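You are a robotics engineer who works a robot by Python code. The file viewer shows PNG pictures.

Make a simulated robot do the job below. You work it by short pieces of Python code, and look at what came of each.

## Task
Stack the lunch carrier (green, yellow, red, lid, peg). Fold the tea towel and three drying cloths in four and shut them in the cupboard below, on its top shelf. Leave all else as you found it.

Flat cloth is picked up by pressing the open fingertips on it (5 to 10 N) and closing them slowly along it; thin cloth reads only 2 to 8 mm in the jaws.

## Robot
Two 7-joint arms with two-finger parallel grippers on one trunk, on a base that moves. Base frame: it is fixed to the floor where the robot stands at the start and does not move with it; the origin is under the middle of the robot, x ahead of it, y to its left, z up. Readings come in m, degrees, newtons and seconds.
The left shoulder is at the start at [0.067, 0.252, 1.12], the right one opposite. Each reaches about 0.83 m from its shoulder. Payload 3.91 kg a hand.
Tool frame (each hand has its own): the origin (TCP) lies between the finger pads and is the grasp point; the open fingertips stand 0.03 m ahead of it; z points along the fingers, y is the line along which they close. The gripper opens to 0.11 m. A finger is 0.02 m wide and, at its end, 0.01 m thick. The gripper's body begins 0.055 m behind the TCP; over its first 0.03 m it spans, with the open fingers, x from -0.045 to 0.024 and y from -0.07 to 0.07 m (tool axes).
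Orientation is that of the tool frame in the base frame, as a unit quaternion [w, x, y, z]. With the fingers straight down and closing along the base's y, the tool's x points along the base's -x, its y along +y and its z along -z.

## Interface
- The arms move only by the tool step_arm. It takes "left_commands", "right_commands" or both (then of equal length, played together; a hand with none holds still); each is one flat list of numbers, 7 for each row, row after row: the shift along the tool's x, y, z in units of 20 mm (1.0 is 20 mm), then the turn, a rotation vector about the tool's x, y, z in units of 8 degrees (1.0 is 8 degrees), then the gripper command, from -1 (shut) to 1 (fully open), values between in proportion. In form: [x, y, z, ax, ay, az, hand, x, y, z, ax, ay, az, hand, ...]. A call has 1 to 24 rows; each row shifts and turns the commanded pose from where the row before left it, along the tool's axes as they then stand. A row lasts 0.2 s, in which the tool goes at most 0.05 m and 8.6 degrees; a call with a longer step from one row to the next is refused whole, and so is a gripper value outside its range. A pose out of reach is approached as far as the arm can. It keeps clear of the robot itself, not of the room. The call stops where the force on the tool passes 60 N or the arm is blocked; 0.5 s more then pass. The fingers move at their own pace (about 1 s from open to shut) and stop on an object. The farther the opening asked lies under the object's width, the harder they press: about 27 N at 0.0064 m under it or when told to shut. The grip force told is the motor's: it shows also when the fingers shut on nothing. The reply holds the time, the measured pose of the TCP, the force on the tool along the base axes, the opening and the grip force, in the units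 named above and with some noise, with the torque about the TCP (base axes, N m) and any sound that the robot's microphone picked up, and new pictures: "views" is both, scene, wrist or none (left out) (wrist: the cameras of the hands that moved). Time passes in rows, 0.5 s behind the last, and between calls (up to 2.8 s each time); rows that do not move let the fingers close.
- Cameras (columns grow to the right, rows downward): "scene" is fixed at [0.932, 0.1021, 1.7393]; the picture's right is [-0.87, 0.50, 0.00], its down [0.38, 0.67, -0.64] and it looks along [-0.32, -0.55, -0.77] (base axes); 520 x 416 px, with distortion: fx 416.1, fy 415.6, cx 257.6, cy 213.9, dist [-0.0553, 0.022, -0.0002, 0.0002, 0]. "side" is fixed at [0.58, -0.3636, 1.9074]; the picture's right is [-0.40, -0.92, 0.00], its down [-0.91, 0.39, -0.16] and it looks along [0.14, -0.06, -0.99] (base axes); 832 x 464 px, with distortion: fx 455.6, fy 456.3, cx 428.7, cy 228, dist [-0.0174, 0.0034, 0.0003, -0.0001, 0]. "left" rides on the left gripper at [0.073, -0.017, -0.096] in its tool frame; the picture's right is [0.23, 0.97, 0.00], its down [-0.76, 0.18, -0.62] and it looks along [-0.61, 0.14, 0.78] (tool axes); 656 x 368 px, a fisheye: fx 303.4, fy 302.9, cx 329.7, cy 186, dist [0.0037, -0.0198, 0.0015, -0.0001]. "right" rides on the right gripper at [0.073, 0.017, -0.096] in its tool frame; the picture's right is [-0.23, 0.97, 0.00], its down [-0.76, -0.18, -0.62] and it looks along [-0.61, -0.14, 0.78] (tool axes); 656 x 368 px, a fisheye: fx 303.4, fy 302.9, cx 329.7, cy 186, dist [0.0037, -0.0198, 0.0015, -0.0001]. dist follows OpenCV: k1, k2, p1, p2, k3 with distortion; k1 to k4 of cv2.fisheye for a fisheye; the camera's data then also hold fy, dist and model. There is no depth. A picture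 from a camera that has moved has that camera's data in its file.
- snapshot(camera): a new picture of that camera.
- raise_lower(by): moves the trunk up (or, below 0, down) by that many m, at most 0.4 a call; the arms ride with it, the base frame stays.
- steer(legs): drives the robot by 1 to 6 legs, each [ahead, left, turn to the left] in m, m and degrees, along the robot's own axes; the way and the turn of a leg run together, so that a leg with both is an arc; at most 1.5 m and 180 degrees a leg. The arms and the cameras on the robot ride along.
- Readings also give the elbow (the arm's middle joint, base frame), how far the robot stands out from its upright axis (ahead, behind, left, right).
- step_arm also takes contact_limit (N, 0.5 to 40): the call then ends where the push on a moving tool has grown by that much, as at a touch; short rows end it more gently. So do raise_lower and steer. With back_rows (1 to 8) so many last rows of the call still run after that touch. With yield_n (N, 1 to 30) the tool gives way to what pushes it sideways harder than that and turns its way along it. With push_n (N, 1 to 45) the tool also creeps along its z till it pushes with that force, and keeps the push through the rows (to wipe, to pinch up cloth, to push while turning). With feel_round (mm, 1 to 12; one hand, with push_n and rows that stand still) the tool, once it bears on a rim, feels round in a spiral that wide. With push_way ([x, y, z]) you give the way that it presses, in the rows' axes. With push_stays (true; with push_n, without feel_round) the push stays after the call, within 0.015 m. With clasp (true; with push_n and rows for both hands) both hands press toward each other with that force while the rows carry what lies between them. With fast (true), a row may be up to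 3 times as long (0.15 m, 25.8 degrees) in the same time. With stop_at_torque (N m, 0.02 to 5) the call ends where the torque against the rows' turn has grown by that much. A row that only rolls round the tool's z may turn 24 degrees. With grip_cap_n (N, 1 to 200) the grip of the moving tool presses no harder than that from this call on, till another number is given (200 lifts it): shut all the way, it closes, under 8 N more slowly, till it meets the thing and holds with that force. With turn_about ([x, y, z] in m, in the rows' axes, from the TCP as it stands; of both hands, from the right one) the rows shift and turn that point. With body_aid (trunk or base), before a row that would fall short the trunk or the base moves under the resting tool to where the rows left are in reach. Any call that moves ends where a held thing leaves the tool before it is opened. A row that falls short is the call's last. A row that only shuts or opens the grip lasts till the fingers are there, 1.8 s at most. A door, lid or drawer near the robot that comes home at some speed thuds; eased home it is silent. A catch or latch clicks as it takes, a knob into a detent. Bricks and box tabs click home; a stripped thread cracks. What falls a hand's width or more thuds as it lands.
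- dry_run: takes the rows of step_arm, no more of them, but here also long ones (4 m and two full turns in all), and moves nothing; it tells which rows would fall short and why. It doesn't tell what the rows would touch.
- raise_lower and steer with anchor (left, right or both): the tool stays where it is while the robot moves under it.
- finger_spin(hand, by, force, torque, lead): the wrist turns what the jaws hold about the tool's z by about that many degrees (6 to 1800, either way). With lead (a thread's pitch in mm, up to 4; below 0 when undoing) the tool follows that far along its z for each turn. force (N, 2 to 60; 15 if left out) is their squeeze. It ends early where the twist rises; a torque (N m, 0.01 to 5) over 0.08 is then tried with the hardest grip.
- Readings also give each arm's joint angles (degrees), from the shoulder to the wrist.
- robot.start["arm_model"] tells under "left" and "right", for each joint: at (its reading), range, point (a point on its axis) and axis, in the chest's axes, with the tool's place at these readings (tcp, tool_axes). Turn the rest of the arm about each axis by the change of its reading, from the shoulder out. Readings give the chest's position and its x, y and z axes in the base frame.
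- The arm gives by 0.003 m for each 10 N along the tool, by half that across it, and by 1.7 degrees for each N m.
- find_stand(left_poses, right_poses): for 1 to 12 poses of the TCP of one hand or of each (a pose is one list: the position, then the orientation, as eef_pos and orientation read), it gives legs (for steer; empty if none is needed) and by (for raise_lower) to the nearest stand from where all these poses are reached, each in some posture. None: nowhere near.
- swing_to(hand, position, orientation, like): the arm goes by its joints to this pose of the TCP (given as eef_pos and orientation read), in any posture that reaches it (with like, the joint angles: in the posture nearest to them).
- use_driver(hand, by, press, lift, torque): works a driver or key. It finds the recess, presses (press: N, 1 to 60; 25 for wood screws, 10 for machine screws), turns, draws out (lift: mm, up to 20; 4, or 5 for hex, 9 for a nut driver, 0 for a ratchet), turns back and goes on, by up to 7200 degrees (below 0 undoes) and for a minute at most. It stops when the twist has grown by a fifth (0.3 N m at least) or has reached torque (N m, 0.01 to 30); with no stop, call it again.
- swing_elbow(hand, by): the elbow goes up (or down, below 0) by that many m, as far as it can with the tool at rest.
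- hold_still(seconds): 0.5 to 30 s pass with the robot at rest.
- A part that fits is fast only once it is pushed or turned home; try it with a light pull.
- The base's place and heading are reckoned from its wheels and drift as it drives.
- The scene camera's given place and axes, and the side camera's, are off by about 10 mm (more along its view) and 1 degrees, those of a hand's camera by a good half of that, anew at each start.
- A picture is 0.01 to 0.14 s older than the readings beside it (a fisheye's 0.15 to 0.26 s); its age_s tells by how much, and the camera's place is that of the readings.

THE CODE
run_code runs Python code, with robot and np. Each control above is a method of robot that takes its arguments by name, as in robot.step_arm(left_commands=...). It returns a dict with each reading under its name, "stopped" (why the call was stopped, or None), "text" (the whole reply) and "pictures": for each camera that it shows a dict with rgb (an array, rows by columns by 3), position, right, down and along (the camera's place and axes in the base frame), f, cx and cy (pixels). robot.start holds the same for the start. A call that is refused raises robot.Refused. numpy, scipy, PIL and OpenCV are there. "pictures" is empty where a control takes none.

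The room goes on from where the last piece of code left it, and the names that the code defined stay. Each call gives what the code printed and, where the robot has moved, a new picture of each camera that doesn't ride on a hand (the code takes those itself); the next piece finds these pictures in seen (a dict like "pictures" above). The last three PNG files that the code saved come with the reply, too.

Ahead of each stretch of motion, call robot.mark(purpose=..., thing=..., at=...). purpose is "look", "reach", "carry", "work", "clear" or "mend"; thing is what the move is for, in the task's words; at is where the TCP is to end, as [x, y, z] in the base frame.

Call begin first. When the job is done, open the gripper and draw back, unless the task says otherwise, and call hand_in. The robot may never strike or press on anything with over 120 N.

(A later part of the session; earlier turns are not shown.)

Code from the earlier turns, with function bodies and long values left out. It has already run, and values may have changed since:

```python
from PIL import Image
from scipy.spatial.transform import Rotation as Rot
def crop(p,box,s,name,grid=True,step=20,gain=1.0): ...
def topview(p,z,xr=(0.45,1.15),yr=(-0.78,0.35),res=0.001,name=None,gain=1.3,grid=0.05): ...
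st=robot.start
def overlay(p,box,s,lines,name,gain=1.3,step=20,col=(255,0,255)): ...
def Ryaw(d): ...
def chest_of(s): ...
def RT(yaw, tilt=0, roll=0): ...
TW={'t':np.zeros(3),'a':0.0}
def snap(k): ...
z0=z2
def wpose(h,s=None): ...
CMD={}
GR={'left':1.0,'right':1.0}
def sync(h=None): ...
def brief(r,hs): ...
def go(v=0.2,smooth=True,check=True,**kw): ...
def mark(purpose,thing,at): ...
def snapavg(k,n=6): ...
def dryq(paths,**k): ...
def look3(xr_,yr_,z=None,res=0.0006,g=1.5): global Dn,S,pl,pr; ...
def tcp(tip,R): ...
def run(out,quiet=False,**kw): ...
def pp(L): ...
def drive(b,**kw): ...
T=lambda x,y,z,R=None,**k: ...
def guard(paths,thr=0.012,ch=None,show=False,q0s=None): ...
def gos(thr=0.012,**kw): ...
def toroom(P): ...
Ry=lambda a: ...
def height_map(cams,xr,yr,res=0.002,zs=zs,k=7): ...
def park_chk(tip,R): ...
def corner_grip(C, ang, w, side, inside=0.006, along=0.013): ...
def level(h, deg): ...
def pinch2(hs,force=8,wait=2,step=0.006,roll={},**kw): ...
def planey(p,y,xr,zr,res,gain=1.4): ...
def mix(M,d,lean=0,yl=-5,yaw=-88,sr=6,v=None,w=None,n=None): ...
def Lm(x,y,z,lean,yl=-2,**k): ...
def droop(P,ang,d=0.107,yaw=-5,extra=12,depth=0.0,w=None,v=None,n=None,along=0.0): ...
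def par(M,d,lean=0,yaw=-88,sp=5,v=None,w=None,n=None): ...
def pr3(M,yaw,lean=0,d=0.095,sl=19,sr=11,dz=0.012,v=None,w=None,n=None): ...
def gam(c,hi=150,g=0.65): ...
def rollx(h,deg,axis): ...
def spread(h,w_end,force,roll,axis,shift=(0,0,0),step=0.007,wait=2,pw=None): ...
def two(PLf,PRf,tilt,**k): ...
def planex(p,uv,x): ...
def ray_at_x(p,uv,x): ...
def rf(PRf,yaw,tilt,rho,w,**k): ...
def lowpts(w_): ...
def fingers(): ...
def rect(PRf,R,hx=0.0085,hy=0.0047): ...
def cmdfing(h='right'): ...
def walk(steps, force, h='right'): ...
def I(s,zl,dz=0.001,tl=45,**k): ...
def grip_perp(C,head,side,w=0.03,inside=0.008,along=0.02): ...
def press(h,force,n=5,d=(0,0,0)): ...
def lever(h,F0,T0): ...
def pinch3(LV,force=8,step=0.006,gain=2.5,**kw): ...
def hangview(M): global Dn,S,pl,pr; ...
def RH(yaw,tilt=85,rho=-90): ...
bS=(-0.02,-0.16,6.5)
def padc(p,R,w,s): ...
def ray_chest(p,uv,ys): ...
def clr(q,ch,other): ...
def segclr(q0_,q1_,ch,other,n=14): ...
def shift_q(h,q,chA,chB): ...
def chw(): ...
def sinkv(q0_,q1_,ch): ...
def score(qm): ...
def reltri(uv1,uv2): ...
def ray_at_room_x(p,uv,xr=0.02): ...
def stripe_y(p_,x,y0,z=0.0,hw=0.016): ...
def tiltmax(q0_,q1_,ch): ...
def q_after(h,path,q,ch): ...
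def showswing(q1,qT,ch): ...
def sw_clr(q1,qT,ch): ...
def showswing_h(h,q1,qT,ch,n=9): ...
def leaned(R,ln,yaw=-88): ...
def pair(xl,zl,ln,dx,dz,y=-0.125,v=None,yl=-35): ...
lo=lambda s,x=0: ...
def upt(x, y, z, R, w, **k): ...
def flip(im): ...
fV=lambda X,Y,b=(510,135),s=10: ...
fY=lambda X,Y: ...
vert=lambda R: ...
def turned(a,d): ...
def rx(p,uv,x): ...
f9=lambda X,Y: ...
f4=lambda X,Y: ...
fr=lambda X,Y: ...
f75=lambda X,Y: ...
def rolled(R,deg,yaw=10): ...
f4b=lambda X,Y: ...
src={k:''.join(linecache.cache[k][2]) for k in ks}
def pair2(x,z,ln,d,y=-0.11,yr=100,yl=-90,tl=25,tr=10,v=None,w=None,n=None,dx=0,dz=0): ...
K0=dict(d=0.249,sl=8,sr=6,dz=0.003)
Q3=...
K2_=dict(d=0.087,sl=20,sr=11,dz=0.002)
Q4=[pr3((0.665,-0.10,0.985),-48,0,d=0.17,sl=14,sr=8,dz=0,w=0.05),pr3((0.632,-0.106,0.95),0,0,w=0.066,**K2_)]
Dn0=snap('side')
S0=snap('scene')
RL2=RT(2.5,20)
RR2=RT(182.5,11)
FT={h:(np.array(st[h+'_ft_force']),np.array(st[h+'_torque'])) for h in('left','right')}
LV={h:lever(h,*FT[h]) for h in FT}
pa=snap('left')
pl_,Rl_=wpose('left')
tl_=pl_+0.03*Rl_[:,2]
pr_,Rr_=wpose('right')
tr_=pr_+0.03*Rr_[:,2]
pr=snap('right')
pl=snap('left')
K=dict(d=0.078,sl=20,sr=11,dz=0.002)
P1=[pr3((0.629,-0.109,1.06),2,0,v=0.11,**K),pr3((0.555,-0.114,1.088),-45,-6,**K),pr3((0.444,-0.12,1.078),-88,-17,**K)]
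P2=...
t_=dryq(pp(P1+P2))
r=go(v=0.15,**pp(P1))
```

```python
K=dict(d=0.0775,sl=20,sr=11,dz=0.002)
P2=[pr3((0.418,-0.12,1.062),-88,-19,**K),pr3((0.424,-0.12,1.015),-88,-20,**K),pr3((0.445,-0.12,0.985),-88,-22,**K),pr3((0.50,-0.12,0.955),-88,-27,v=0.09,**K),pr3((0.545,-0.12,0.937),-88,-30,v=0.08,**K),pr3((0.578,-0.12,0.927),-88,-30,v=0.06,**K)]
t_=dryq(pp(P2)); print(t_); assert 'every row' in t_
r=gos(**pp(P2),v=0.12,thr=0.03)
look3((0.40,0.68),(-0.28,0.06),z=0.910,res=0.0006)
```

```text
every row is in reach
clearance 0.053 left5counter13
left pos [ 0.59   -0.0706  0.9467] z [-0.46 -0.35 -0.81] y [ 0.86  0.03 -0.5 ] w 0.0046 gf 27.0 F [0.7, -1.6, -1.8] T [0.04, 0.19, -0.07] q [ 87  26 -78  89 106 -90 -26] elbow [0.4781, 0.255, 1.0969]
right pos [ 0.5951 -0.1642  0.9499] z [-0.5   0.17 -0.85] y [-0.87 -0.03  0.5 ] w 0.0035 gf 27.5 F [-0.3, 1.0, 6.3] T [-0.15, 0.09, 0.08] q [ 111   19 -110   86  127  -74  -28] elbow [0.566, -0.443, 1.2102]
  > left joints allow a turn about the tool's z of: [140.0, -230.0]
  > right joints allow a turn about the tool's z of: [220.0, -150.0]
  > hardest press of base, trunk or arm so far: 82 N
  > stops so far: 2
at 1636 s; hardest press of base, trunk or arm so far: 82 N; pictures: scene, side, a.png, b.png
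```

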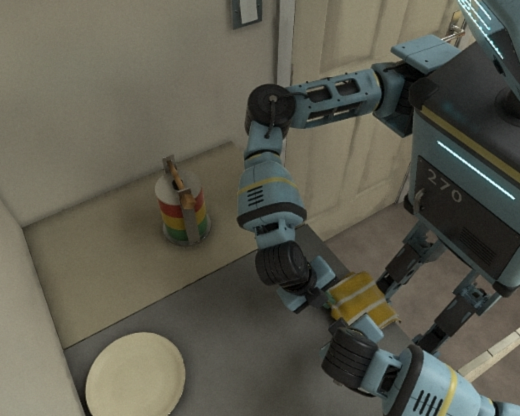

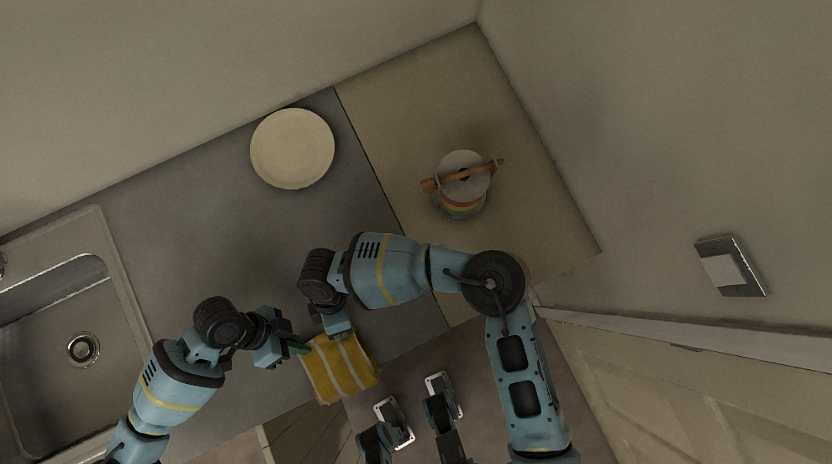

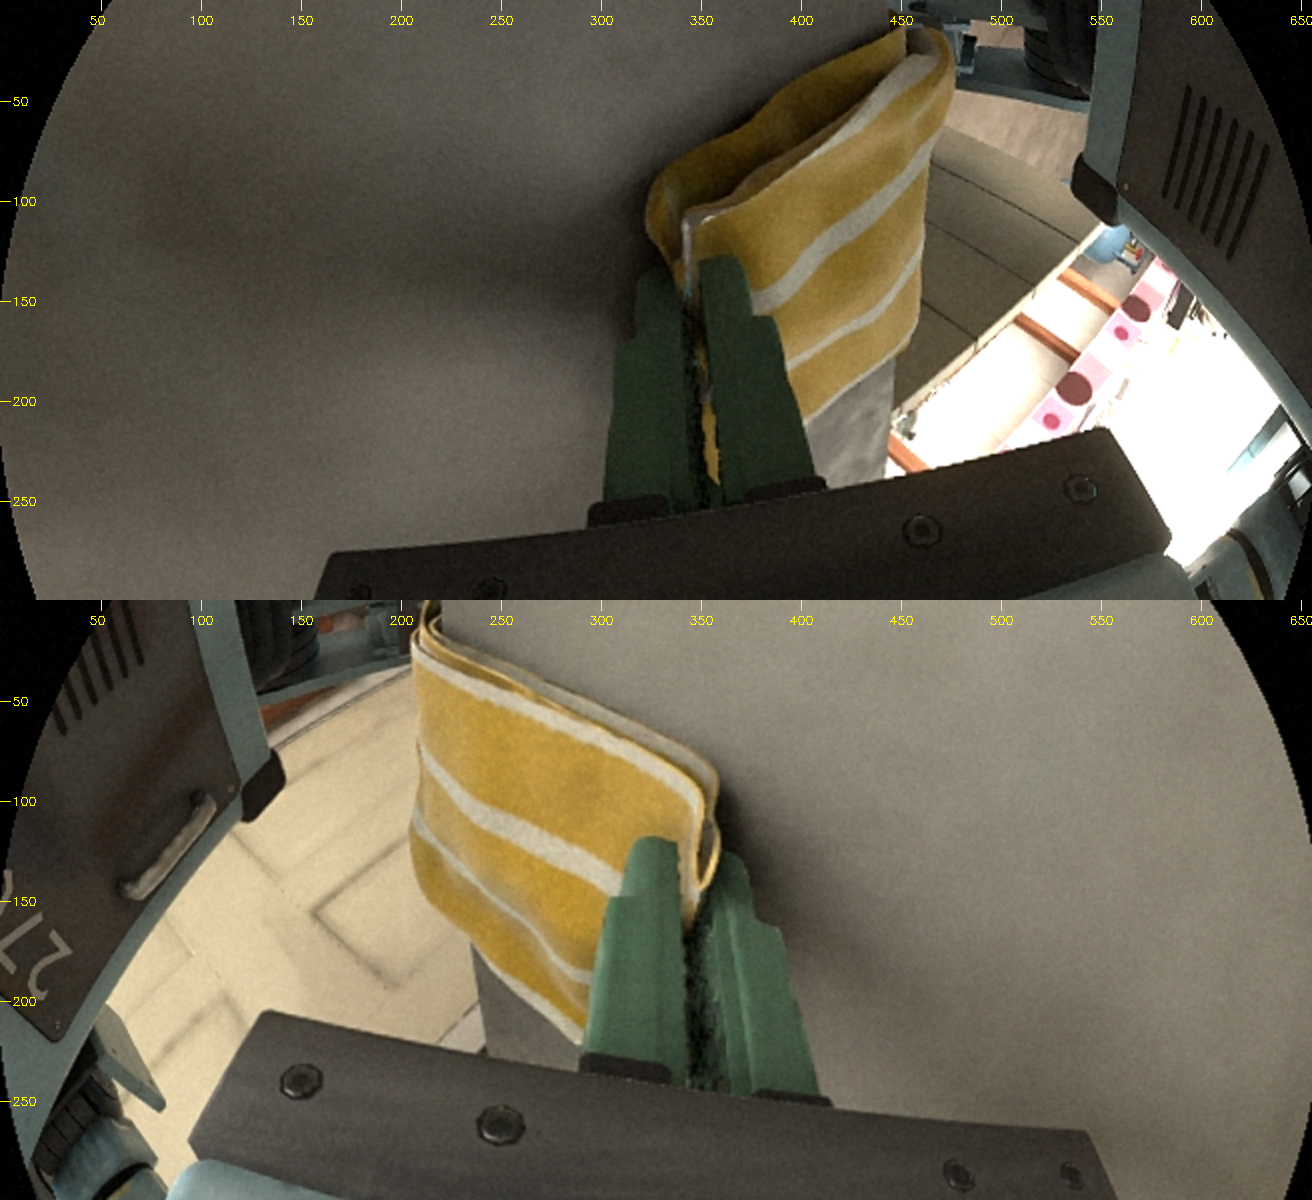

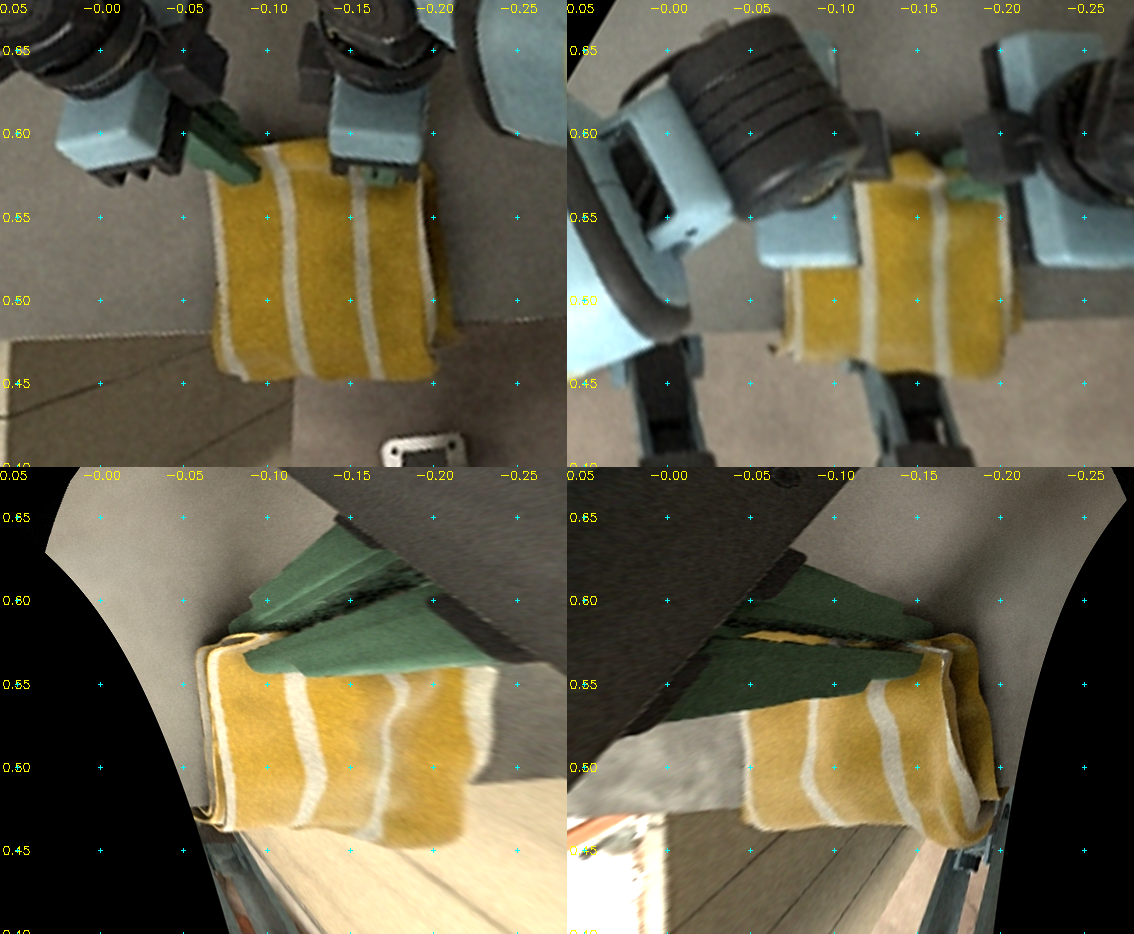

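```python
K=dict(d=0.076,sl=20,sr=11,dz=0.005)
P3=[pr3((0.60,-0.12,0.931),-88,-30,v=0.07,**K),pr3((0.632,-0.12,0.930),-88,-30,v=0.07,**K),pr3((0.637,-0.12,0.932),-88,-30,w=0.024,n=3,**K),pr3((0.672,-0.12,0.930),-88,-29,w=0.024,v=0.06,**K),pr3((0.69,-0.12,0.975),-86,-15,w=0.03,d=0.10,sl=20,sr=11,dz=0,v=0.1)]
t_=dryq(pp(P3)); print(t_); assert 'every row' in t_
r=gos(**pp(P3),v=0.12,thr=0.03)
look3((0.44,0.72),(-0.28,0.06),z=0.914,res=0.0006)
hits=[k for k in src if 'anchor' in src[k] and 'bS' in src[k]]; print(hits)
```

```text
every row is in reach
clearance 0.051 left0counter13
left pos [ 0.6935 -0.0589  0.9973] z [-0.23 -0.35 -0.91] y [ 0.96  0.07 -0.27] w 0.0283 gf 0.1 F [0.5, -1.0, -0.7] T [0.08, 0.09, -0.05] q [ 97  21 -77  75 101 -89 -35] elbow [0.502, 0.232, 1.146]
right pos [ 0.7025 -0.1761  0.9985] z [-0.26  0.17 -0.95] y [-0.96 -0.07  0.26] w 0.0297 gf 0.0 F [0.1, 0.2, 0.9] T [-0.05, -0.01, 0.02] q [ 117   16 -109   72  122  -77  -39] elbow [0.566, -0.427, 1.2441]
  > left joints allow a turn about the tool's z of: [130.0, -210.0]
  > right joints allow a turn about the tool's z of: [230.0, -140.0]
  > hardest press of base, trunk or arm so far: 82 N
  > stops so far: 2
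['code484']
at 1640 s; hardest press of base, trunk or arm so far: 82 N; pictures: scene, side, a.png, b.png
```

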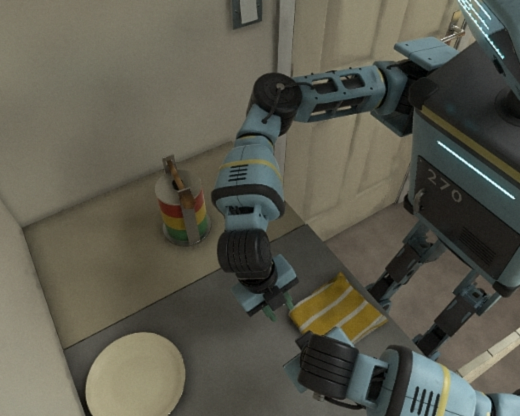

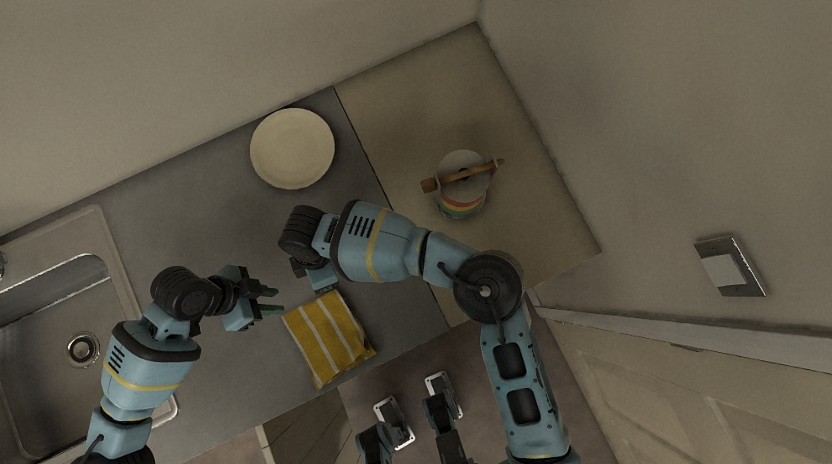

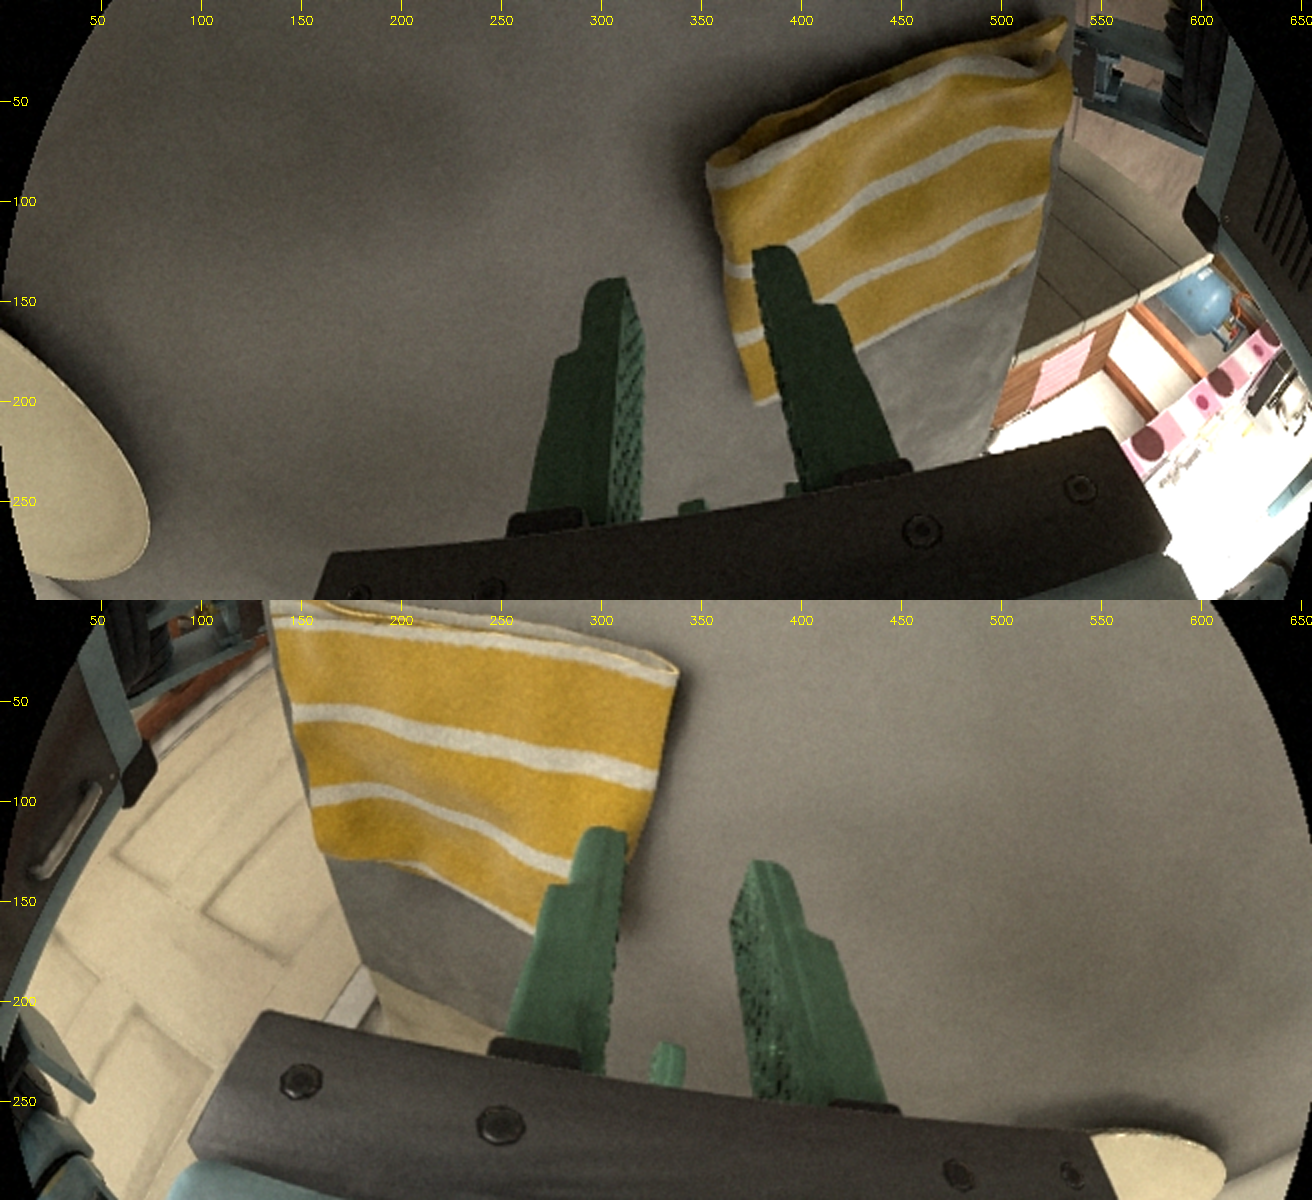

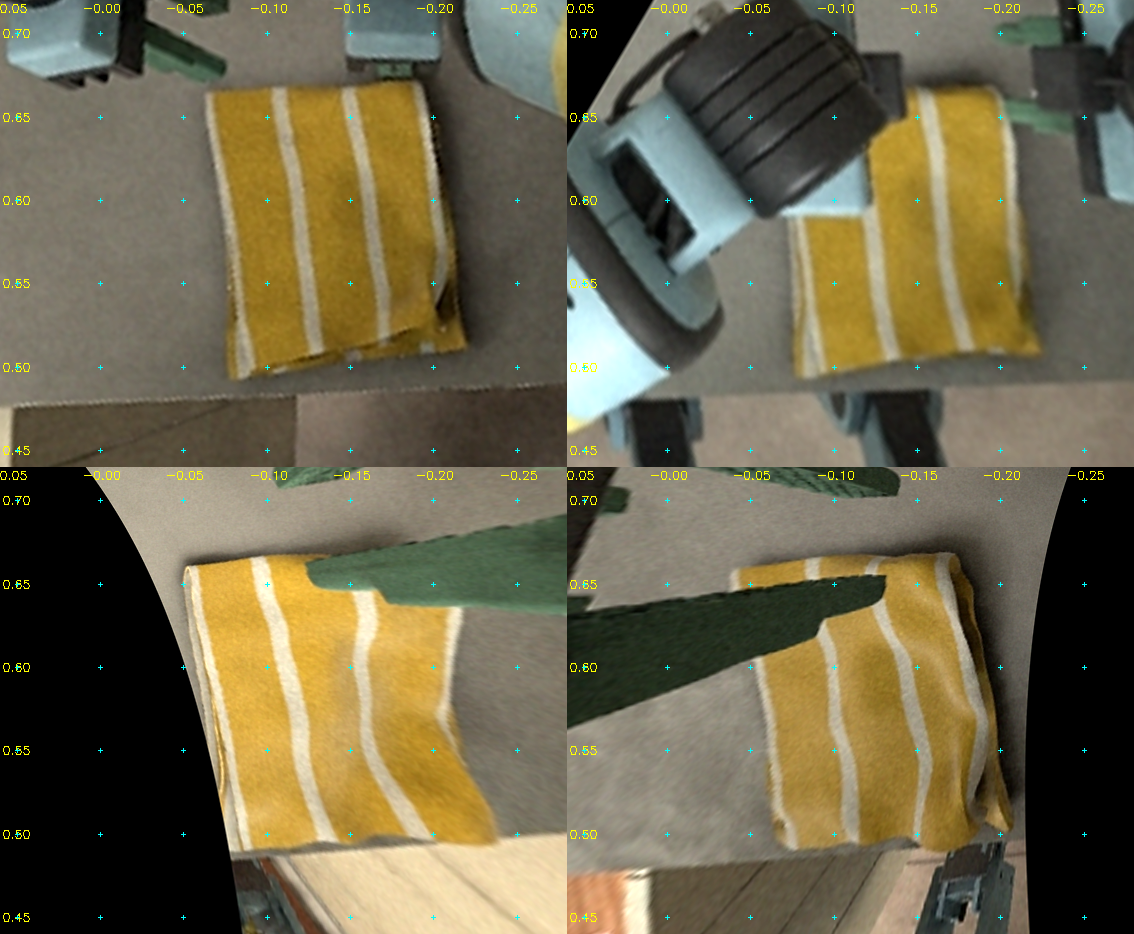

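```python
for k in range(483,492):
    s=src.get('code%d'%k)
    if s: print('#####',k); print(s[:2200])
```

```text
##### 483
sync()
PL=[T(0.520,-0.077,0.935,RLp,v=0.08),T(0.56,-0.075,0.97,RT(-78,22),w=0.03)]
PR=[T(0.530,-0.191,0.935,RRp,v=0.08),T(0.59,-0.19,0.975,RT(92,11),w=0.032)]
mark('clear','yellow drying cloth',PL[-1]['p'])
r=gos(left=PL,right=PR,v=0.15,thr=0.02)
Dn=snapavg('side',3); S=snapavg('scene',3); pr=snap('right'); pl=snap('left')
Tt=[topview(p_,z0+0.005,(0.42,0.70),(-0.28,0.06),0.0006,None,gain=1.5) for p_ in (Dn,S,pl,pr)]
Image.fromarray(np.vstack([np.hstack(Tt[:2]),np.hstack(Tt[2:])])).save('b.png')
print(inspect.getsource(trunk)); print(inspect.getsource(shift_q)); print(inspect.getsource(q_after)); print(inspect.getsource(lowpts)); print(inspect.getsource(dryq)); print(TW, OFF)
print(src['code392']); print(src['code402']); print(src['code403']); print(src['code405'])
##### 484
RF=RH(20,88); RLs=RT(-65,28)
mark('reach','yellow drying cloth',tcp((0.479,-0.11,0.928),RF))
r=drive(bS,anchor='left')
assert 'leant' not in r['text'] and not r['stopped']
brief(r,['left','right']); print(chest_of(st)[0])
Rr0=wpose('right')[1]; Rl0=wpose('left')[1]
Rmid=Rot.from_matrix([Rr0,RF]).mean().as_matrix()
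PR=[T(0.42,-0.16,0.965,Rmid,w=0.036),T(0.458,-0.117,0.928,RF,w=0.042),T(0.474,-0.111,0.928,RF,v=0.08)]
PL=[T(0.562,-0.09,0.96,RT(-71,25)),T(0.562,-0.113,0.94,RLs,w=0.03),T(0.562,-0.116,0.925,RLs,v=0.08)]
print(guard({'right':PR,'left':PL},None,ch=chw(),show=True))
print(dryq({'right':PR,'left':PL}))
##### 485
PR=[T(0.42,-0.16,0.965,Rmid,w=0.036),T(0.455,-0.117,0.928,RF,w=0.042),T(0.467,-0.112,0.928,RF,v=0.08)]
PL=[T(0.558,-0.09,0.96,RT(-71,25)),T(0.558,-0.113,0.94,RLs,w=0.03),T(0.558,-0.115,0.926,RLs,v=0.08)]
r=gos(right=PR,left=PL,v=0.18)
pr=snapavg('right',3); pl=snap('left')
edge=[[(0.486+(y+0.118)*-0.08,y,z) for y in np.linspace(-0.3,0.05,12)] for z in (0.908,)]
overlay(pr,(150,0,560,300),3,edge,'a.png',gain=1.4,step=50)
topview(pl,z0+0.003,(0.42,0.70),(-0.28,0.06),0.0005,'b.png',gain=1.3);
print(inspect.getsource(ray_at_x))
##### 486
mark('work','yellow drying cloth',tcp((0.523,-0.115,0.917),RLs))
r=gos(right=[T(0.476,-0.110,0.928,RF,w=0.042)],left=[T(0.560,-0.115,0.923,RLs)],v=0.08)
F0=np.array(st['left_ft_force']); T0=np.array(st['left_torque'])
p,R=CMD['left']; g=GR['left']; dd=Ryaw(-TW['a'])@np.array([-0.036,-0.002,0])
L=[(p,R,g)]*5+[(p+dd*k/6,R,g) for k in range(1,7)]
r=run({'left':L},push_n=3,push_way=list(map(float,R.T@[0,0,-1.])),push_stays=True)
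lever('left',F0,T0)
pr=snap('right'); pl=snap('left')
Image.fromarray(np.vstack([crop(pr,(200,0,520,270),4,None,step=50,gain=1.4),crop(pl,(0,0,640,300),2,None,step=50,gain=1.2)])).save('a.png')
##### 487
p,R=wpose('right'); tip=p+0.03*R[:,2]
lo=lambda s,x=0: tip+R[:,1]*0.021-R[:,2]*s+R[:,0]*x
for s in (0,0.01,0.02,0.03,0.04,0.085): print(s,proj(pl,np.array([lo(s)]))[0].round(),proj(pl,np.array([lo(s)-R[:,1]*0.052]))[0].round())
for uv in ((201,15),(195,40),(190,65),(182,100)): print(uv,onz(pl,np.array(uv,float),0.909).round(3))
##### 488
mark('reach','yellow drying cloth',tcp((0.476,-0.11,0.9125),RF))
p,R=CMD['right']; g0=GR['right']; w0=0.042
L=[(p,R,g0)]
for k in range(1,6):
    w=w0*(1-k/5); L.append((p+np.array([0,0,-0.0155*max(0,k-0.5)/4.5]),R,gw(w) if k<5 else -1.0))
L+= [L[-1]]*1
r=run({'right':L})
pr=snap('right')
crop(pr,(200,0,520,270),4,'a.png',step=50,gain=1.4)
sync('left')
RC=RH(19,75)
PLk=[T(0.520,-0.10,0.965,RLs,n=2),T(0.485,-0.03,1.07,RT(-68,28)),T(0.445,0.07,1.14,RT(-71,28)),T(0.417,0.142,1.17,RT(-73,28))]
PRk=[T(0.476,-0.110,0.914,RF),T(0.445,-0.11,0.965,RH(20,80),v=0.12),T(0.395,-0.108,0.95,RC,v=0.10),T(0.405,-0.095,0.845,RC,v=0.15)]
print(guard({'left':PLk,'right':PRk},None,ch=chw(),show=True)); print(dryq({'left':PLk,'right':PRk}))
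chL=trunk(base_now(),zL)
for h,P_ in(('left',PLk),('right',PRk)):
    q=q_after(h,P_,np.array(st[h+'_joint angles']),chw()); q2=shift_q(h,q,chw(),chL); print(h,q.round(),q2.round(),bdist(*armspheres(h,q2,chL)))
##### 489
mark('carry','yellow drying cloth',tcp((0.405,-0.095,0.845),RC))
r=gos(left=PLk,right=PRk,v=0.2)
S=snap('scene'); Dn=snap('side')
dz=float(zL-chest_of(st)[0][2])
for h in ('left','right'):
    q2=shift_q(h,np.array(st[h+'_joint angles']),chw(),chL); d_=bdist(*armspheres(h,q2,chL)); print(h,q2.round(),d_); assert d_[0]>0.02
mark('carry','yellow drying cloth',wpose('right')[0]+[0,0,dz])
r=robot.raise_lower(by=dz); upd(r,False); sync(); brief(r,['left','right']); print(r['stopped'],chest_of(st)[0]); assert 'leant' not in r['text']
pr=snapavg('right',3); Image.fromarray(gam(crop(pr,(0,0,656,368),2,None,step=50),hi=200,g=0.75)).save('a.png')
u=proj(S,np.array([[0.42,-0.1,0.80]]))[0].astype(int); x0=min(u[0]-70,380); y0=min(u[1]-70,276)
u2=proj(Dn,np.array([[0.42,-0.1,0.80]]))[0].astype(int); x2=u2[0]-70; y2=min(u2[1]-70,324)
Image.fromarray(np.hstack([crop(S,(x0,y0,x0+140,y0+140),5,None,gain=1.8),crop(Dn,(x2,y2,x2+140,y2+140),5,None,gain=1.8)])).save('b.png')
##### 490
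D1=snapavg('side',6); S1=snapavg('scene',6)
Image.fromarray(gam(crop(D1,(320,350,420,450),9,None,step=10),hi=150,g=0.75)).save('b.png')
Image.fromarray(gam(crop(pr,(280,0,520,260),4,None,step=20),hi=200,g=0.7)).save('a.png')
p,R=wpose('right'); print(p+0.03*R[:,2])
print(inspect.getsource(tri)); print(inspect.getsource(overlay))
##### 491
PI=[T(0.50,-0.048,0.668,RC),T(0.566,-0.03,0.66,RC),T(0.568,-0.03,0.62,RC,v=0.08),T(0.556,-0.03,0.575,RC,v=0.07)]
PIe=[T(0.552,-0.03,0.54,RC,v=0.06),T(0.56,-0.03,0.50,RC,w=0.075),T(0.615,-0.03,0.495,RC,w=0.075)]
print(guard({'right':PI+PIe},None,ch=chw(),show=True)); print(dryq({'right':PI+PIe}))
assert guard({'right':PI},0.02,ch=chw())
mark('carry','yellow drying cloth',PIe[0]['p'])
r=gos(right=PI,v=0.15)
pr=snapavg('right',3)
shelf=[[(0.563+(y+0.02)*-0.04,y,z) for y in np.linspace(-0.3,0.066,16)] for z in (0.523,0.503)]+[[(x,0.066,0.523) for x in np.linspace(0.56,0.9,12)]]
Image.fromarray(gam(overlay(pr,(180,0,560,260),4,shelf,None,gain=1.0,step=50),hi=200,g=0.7)).save('a.png')
at 1640 s; hardest press of base, trunk or arm so far: 82 N; pictures: none, as the robot has not moved
```

```python
RF=RH(20,88); RLs=RT(-65,28)
mark('reach','yellow drying cloth',tcp((0.476,-0.132,0.928),RF))
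r=drive(bS)
assert 'leant' not in r['text'] and not r['stopped']
brief(r,['left','right']); print(chest_of(st)[0])
Rr0=wpose('right')[1]; Rl0=wpose('left')[1]
Rmid=Rot.from_matrix([Rr0,RF]).mean().as_matrix()
PR=[T(0.42,-0.17,0.965,Rmid,w=0.036),T(0.452,-0.139,0.928,RF,w=0.042),T(0.467,-0.134,0.928,RF,v=0.08)]
PL=[T(0.555,-0.085,0.972,RT(-73,24)),T(0.577,-0.13,0.945,RLs,w=0.03),T(0.578,-0.133,0.93,RLs,v=0.08)]
print(guard({'right':PR,'left':PL},None,ch=chw(),show=True))
print(dryq({'right':PR,'left':PL}))
```

```text
stopped None base [-0.0203 -0.1601  6.5303]
  > hardest press of base, trunk or arm so far: 82 N
  > stops so far: 2
left pos [ 0.4902 -0.0383  0.9978] z [-0.21 -0.36 -0.91] y [ 0.96  0.11 -0.27] w 0.0283 gf 0.0 F [0.5, -1.2, -0.8] T [0.1, 0.08, -0.04] q [ 97  21 -77  75 101 -89 -35] elbow [0.288, 0.245, 1.1469]
right pos [ 0.5032 -0.1548  0.9981] z [-0.27  0.16 -0.95] y [-0.96 -0.11  0.26] w 0.0297 gf 0.0 F [0.1, 0.1, 0.9] T [-0.04, -0.02, 0.02] q [ 117   16 -109   72  122  -78  -39] elbow [0.376, -0.4109, 1.2439]
  > hardest press of base, trunk or arm so far: 82 N
  > stops so far: 2
[-0.0029 -0.1378  1.2126]
   right 0 [ 0.403 -0.178  0.989] min 0.130 counter14 [ 131   24 -127  133   43  -60   33] elbow [ 0.36 -0.48  1.31] err 0.000
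   right 1 [ 0.424 -0.149  0.929] min 0.102 counter13 [ 107    2 -147  117  -14 -108   51] elbow [ 0.38 -0.36  1.17] err 0.000
   right 2 [ 0.439 -0.144  0.929] min 0.087 counter13 [ 108    3 -146  115  -13 -105   51] elbow [ 0.38 -0.36  1.18] err 0.000
   left 0 [ 0.551 -0.073  0.999] min 0.123 counter13 [ 98  18 -78  74  88 -74 -26] elbow [0.3  0.21 1.15] err 0.000
   left 1 [ 0.571 -0.117  0.971] min 0.089 counter12 [ 95  12 -79  68  83 -66 -18] elbow [0.31 0.17 1.13] err 0.000
   left 2 [ 0.572 -0.12   0.956] min 0.074 counter12 [ 94  11 -80  67  83 -64 -19] elbow [0.31 0.17 1.13] err 0.000
(np.float64(0.07421526092057087), 'left2counter12')
every row is in reach
at 1642 s; hardest press of base, trunk or arm so far: 82 N; pictures: scene, side
```

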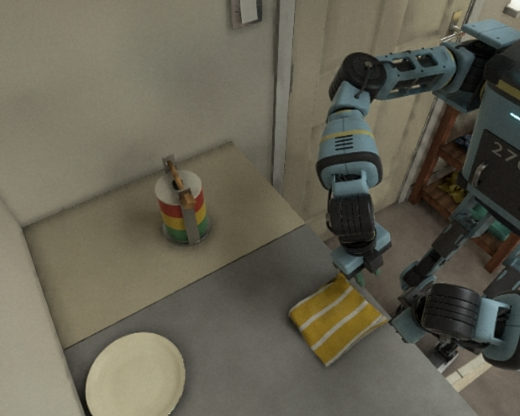

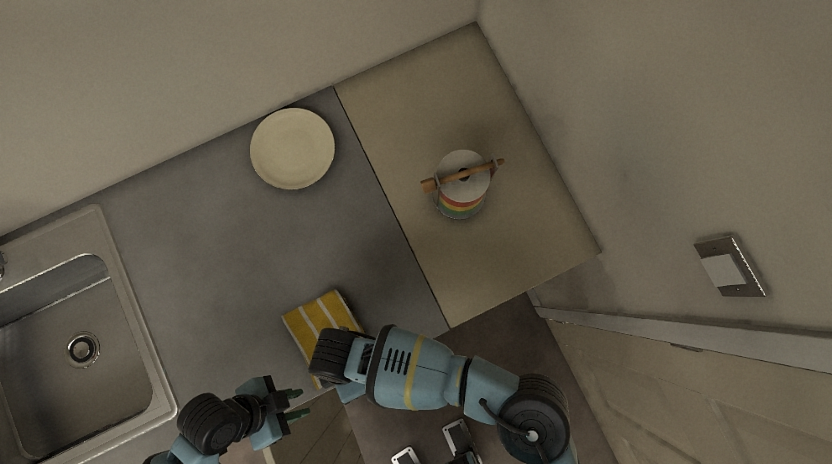

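```python
r=gos(right=PR,left=PL,v=0.18)
pr=snapavg('right',3); pl=snap('left')
edge=[[(0.486+(y+0.118)*-0.08,y,z) for y in np.linspace(-0.3,0.05,12)] for z in (0.908,)]
overlay(pr,(150,0,560,300),3,edge,'a.png',gain=1.4,step=50)
topview(pl,z0+0.003,(0.42,0.70),(-0.28,0.06),0.0005,'b.png',gain=1.3);
```

```text
clearance 0.074 left2counter12
left pos [ 0.5714 -0.1199  0.9567] z [ 0.2  -0.42 -0.88] y [0.9  0.43 0.  ] w 0.0283 gf 0.0 F [0.8, -1.3, 0.5] T [0.19, 0.11, 0.01] q [ 93  11 -79  67  82 -65 -19] elbow [0.301, 0.188, 1.124]
right pos [ 0.4385 -0.1439  0.9295] z [ 0.94  0.34 -0.03] y [-0.03 -0.01 -1.  ] w 0.0417 gf 0.0 F [-2.2, -0.9, -3.5] T [0.19, -0.44, 0.04] q [  93   18 -128  115  -30  -96   30] elbow [0.3601, -0.43, 1.103]
  > left joints allow a turn about the tool's z of: [150.0, -190.0]
  > right joints allow a turn about the tool's z of: [220.0, -220.0]
  > hardest press of base, trunk or arm so far: 82 N
  > stops so far: 2
at 1646 s; hardest press of base, trunk or arm so far: 82 N; pictures: scene, side, a.png, b.png
```

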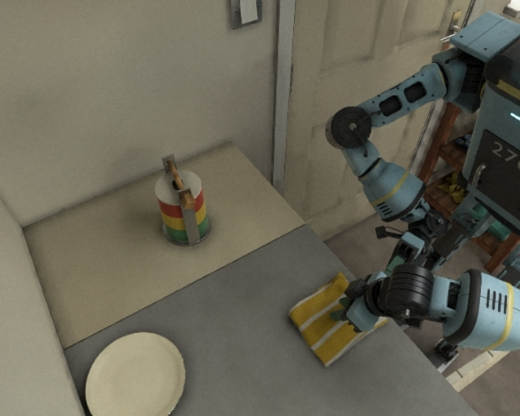

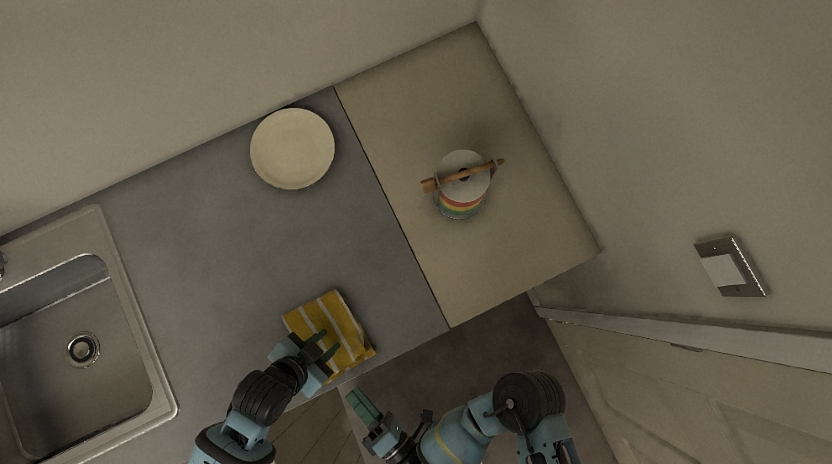

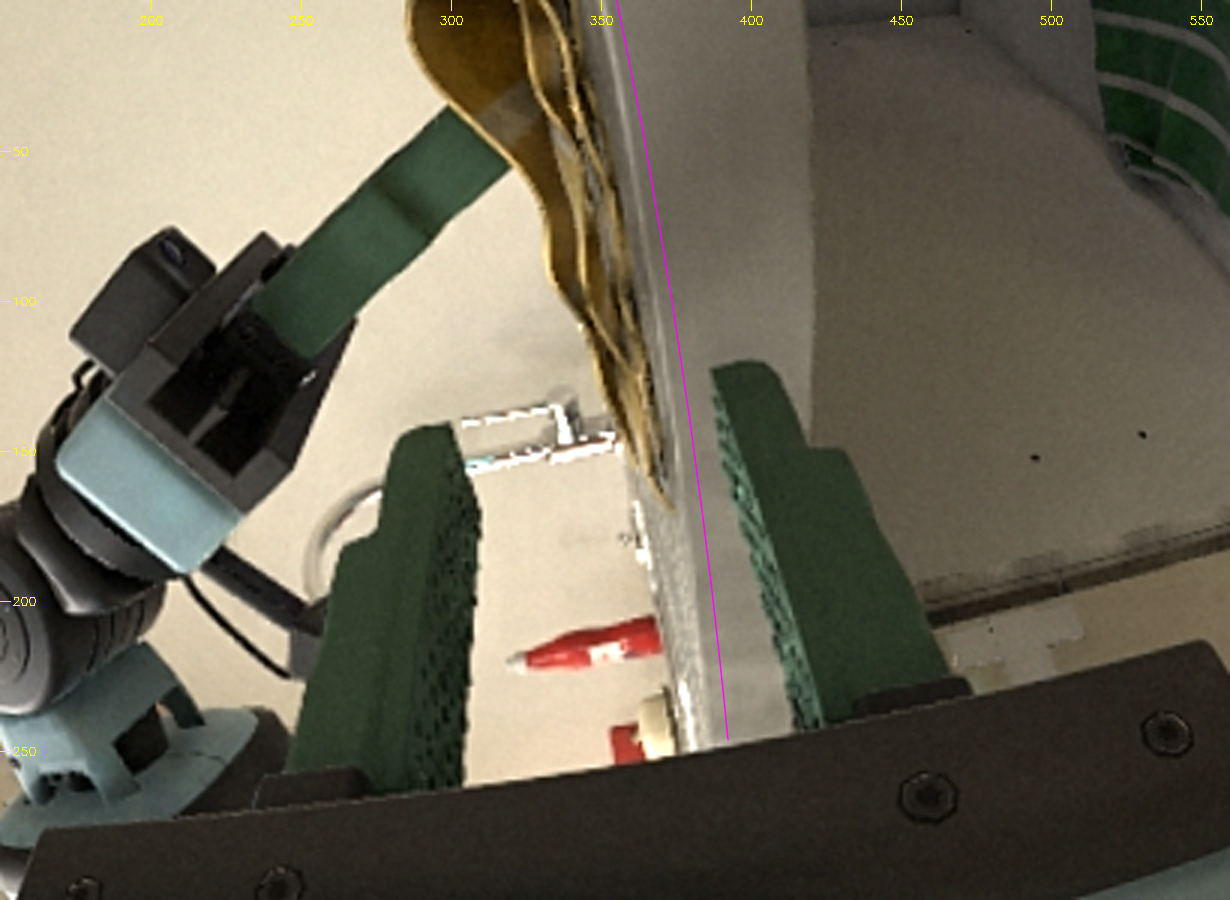

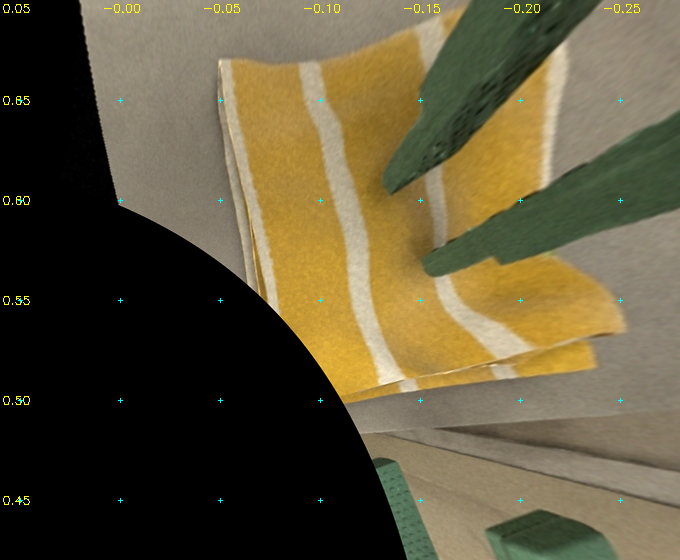

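```python
mark('work','yellow drying cloth',tcp((0.523,-0.137,0.917),RLs))
r=gos(right=[T(0.476,-0.131,0.928,RF,w=0.042)],left=[T(0.578,-0.133,0.922,RLs)],v=0.08)
F0=np.array(st['left_ft_force']); T0=np.array(st['left_torque'])
p,R=CMD['left']; g=GR['left']; dd=Ryaw(-TW['a'])@np.array([-0.056,-0.002,0])
L=[(p,R,g)]*5+[(p+dd*k/8,R,g) for k in range(1,9)]
r=run({'left':L},push_n=3,push_way=vert(R),push_stays=True)
pr=snap('right'); pl=snap('left')
Image.fromarray(np.vstack([crop(pr,(200,0,520,270),4,None,step=50,gain=1.4),crop(pl,(0,0,640,300),2,None,step=50,gain=1.2)])).save('a.png')
```

```text
clearance 0.066 left0counter12
left pos [ 0.571  -0.1194  0.9488] z [ 0.2  -0.43 -0.88] y [0.91 0.42 0.  ] w 0.0283 gf 0.1 F [0.4, -1.3, -0.5] T [0.12, 0.04, 0.04] q [ 93  11 -79  67  81 -64 -19] elbow [0.3001, 0.1879, 1.1191]
right pos [ 0.4471 -0.141   0.9302] z [ 0.94  0.34 -0.04] y [-0.03 -0.01 -1.  ] w 0.0417 gf 0.1 F [-2.2, -1.2, -3.7] T [0.18, -0.47, 0.06] q [  92   20 -125  114  -31  -93   28] elbow [0.356, -0.4379, 1.0951]
  > left joints allow a turn about the tool's z of: [150.0, -190.0]
  > right joints allow a turn about the tool's z of: [220.0, -220.0]
  > hardest press of base, trunk or arm so far: 82 N
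  > stops so far: 2
left pos [ 0.5161 -0.1218  0.9437] z [ 0.2  -0.43 -0.88] y [0.91 0.42 0.  ] w 0.0283 gf 0.1 F [1.6, -1.6, 2.6] T [0.15, 0.08, 0.04] q [ 90  18 -80  84  76 -64  -7] elbow [0.2859, 0.2237, 1.107]
  > left joints allow a turn about the tool's z of: [160.0, -210.0]
  > hardest press of base, trunk or arm so far: 82 N
  > stops so far: 2
at 1650 s; hardest press of base, trunk or arm so far: 82 N; pictures: scene, side, a.png
```

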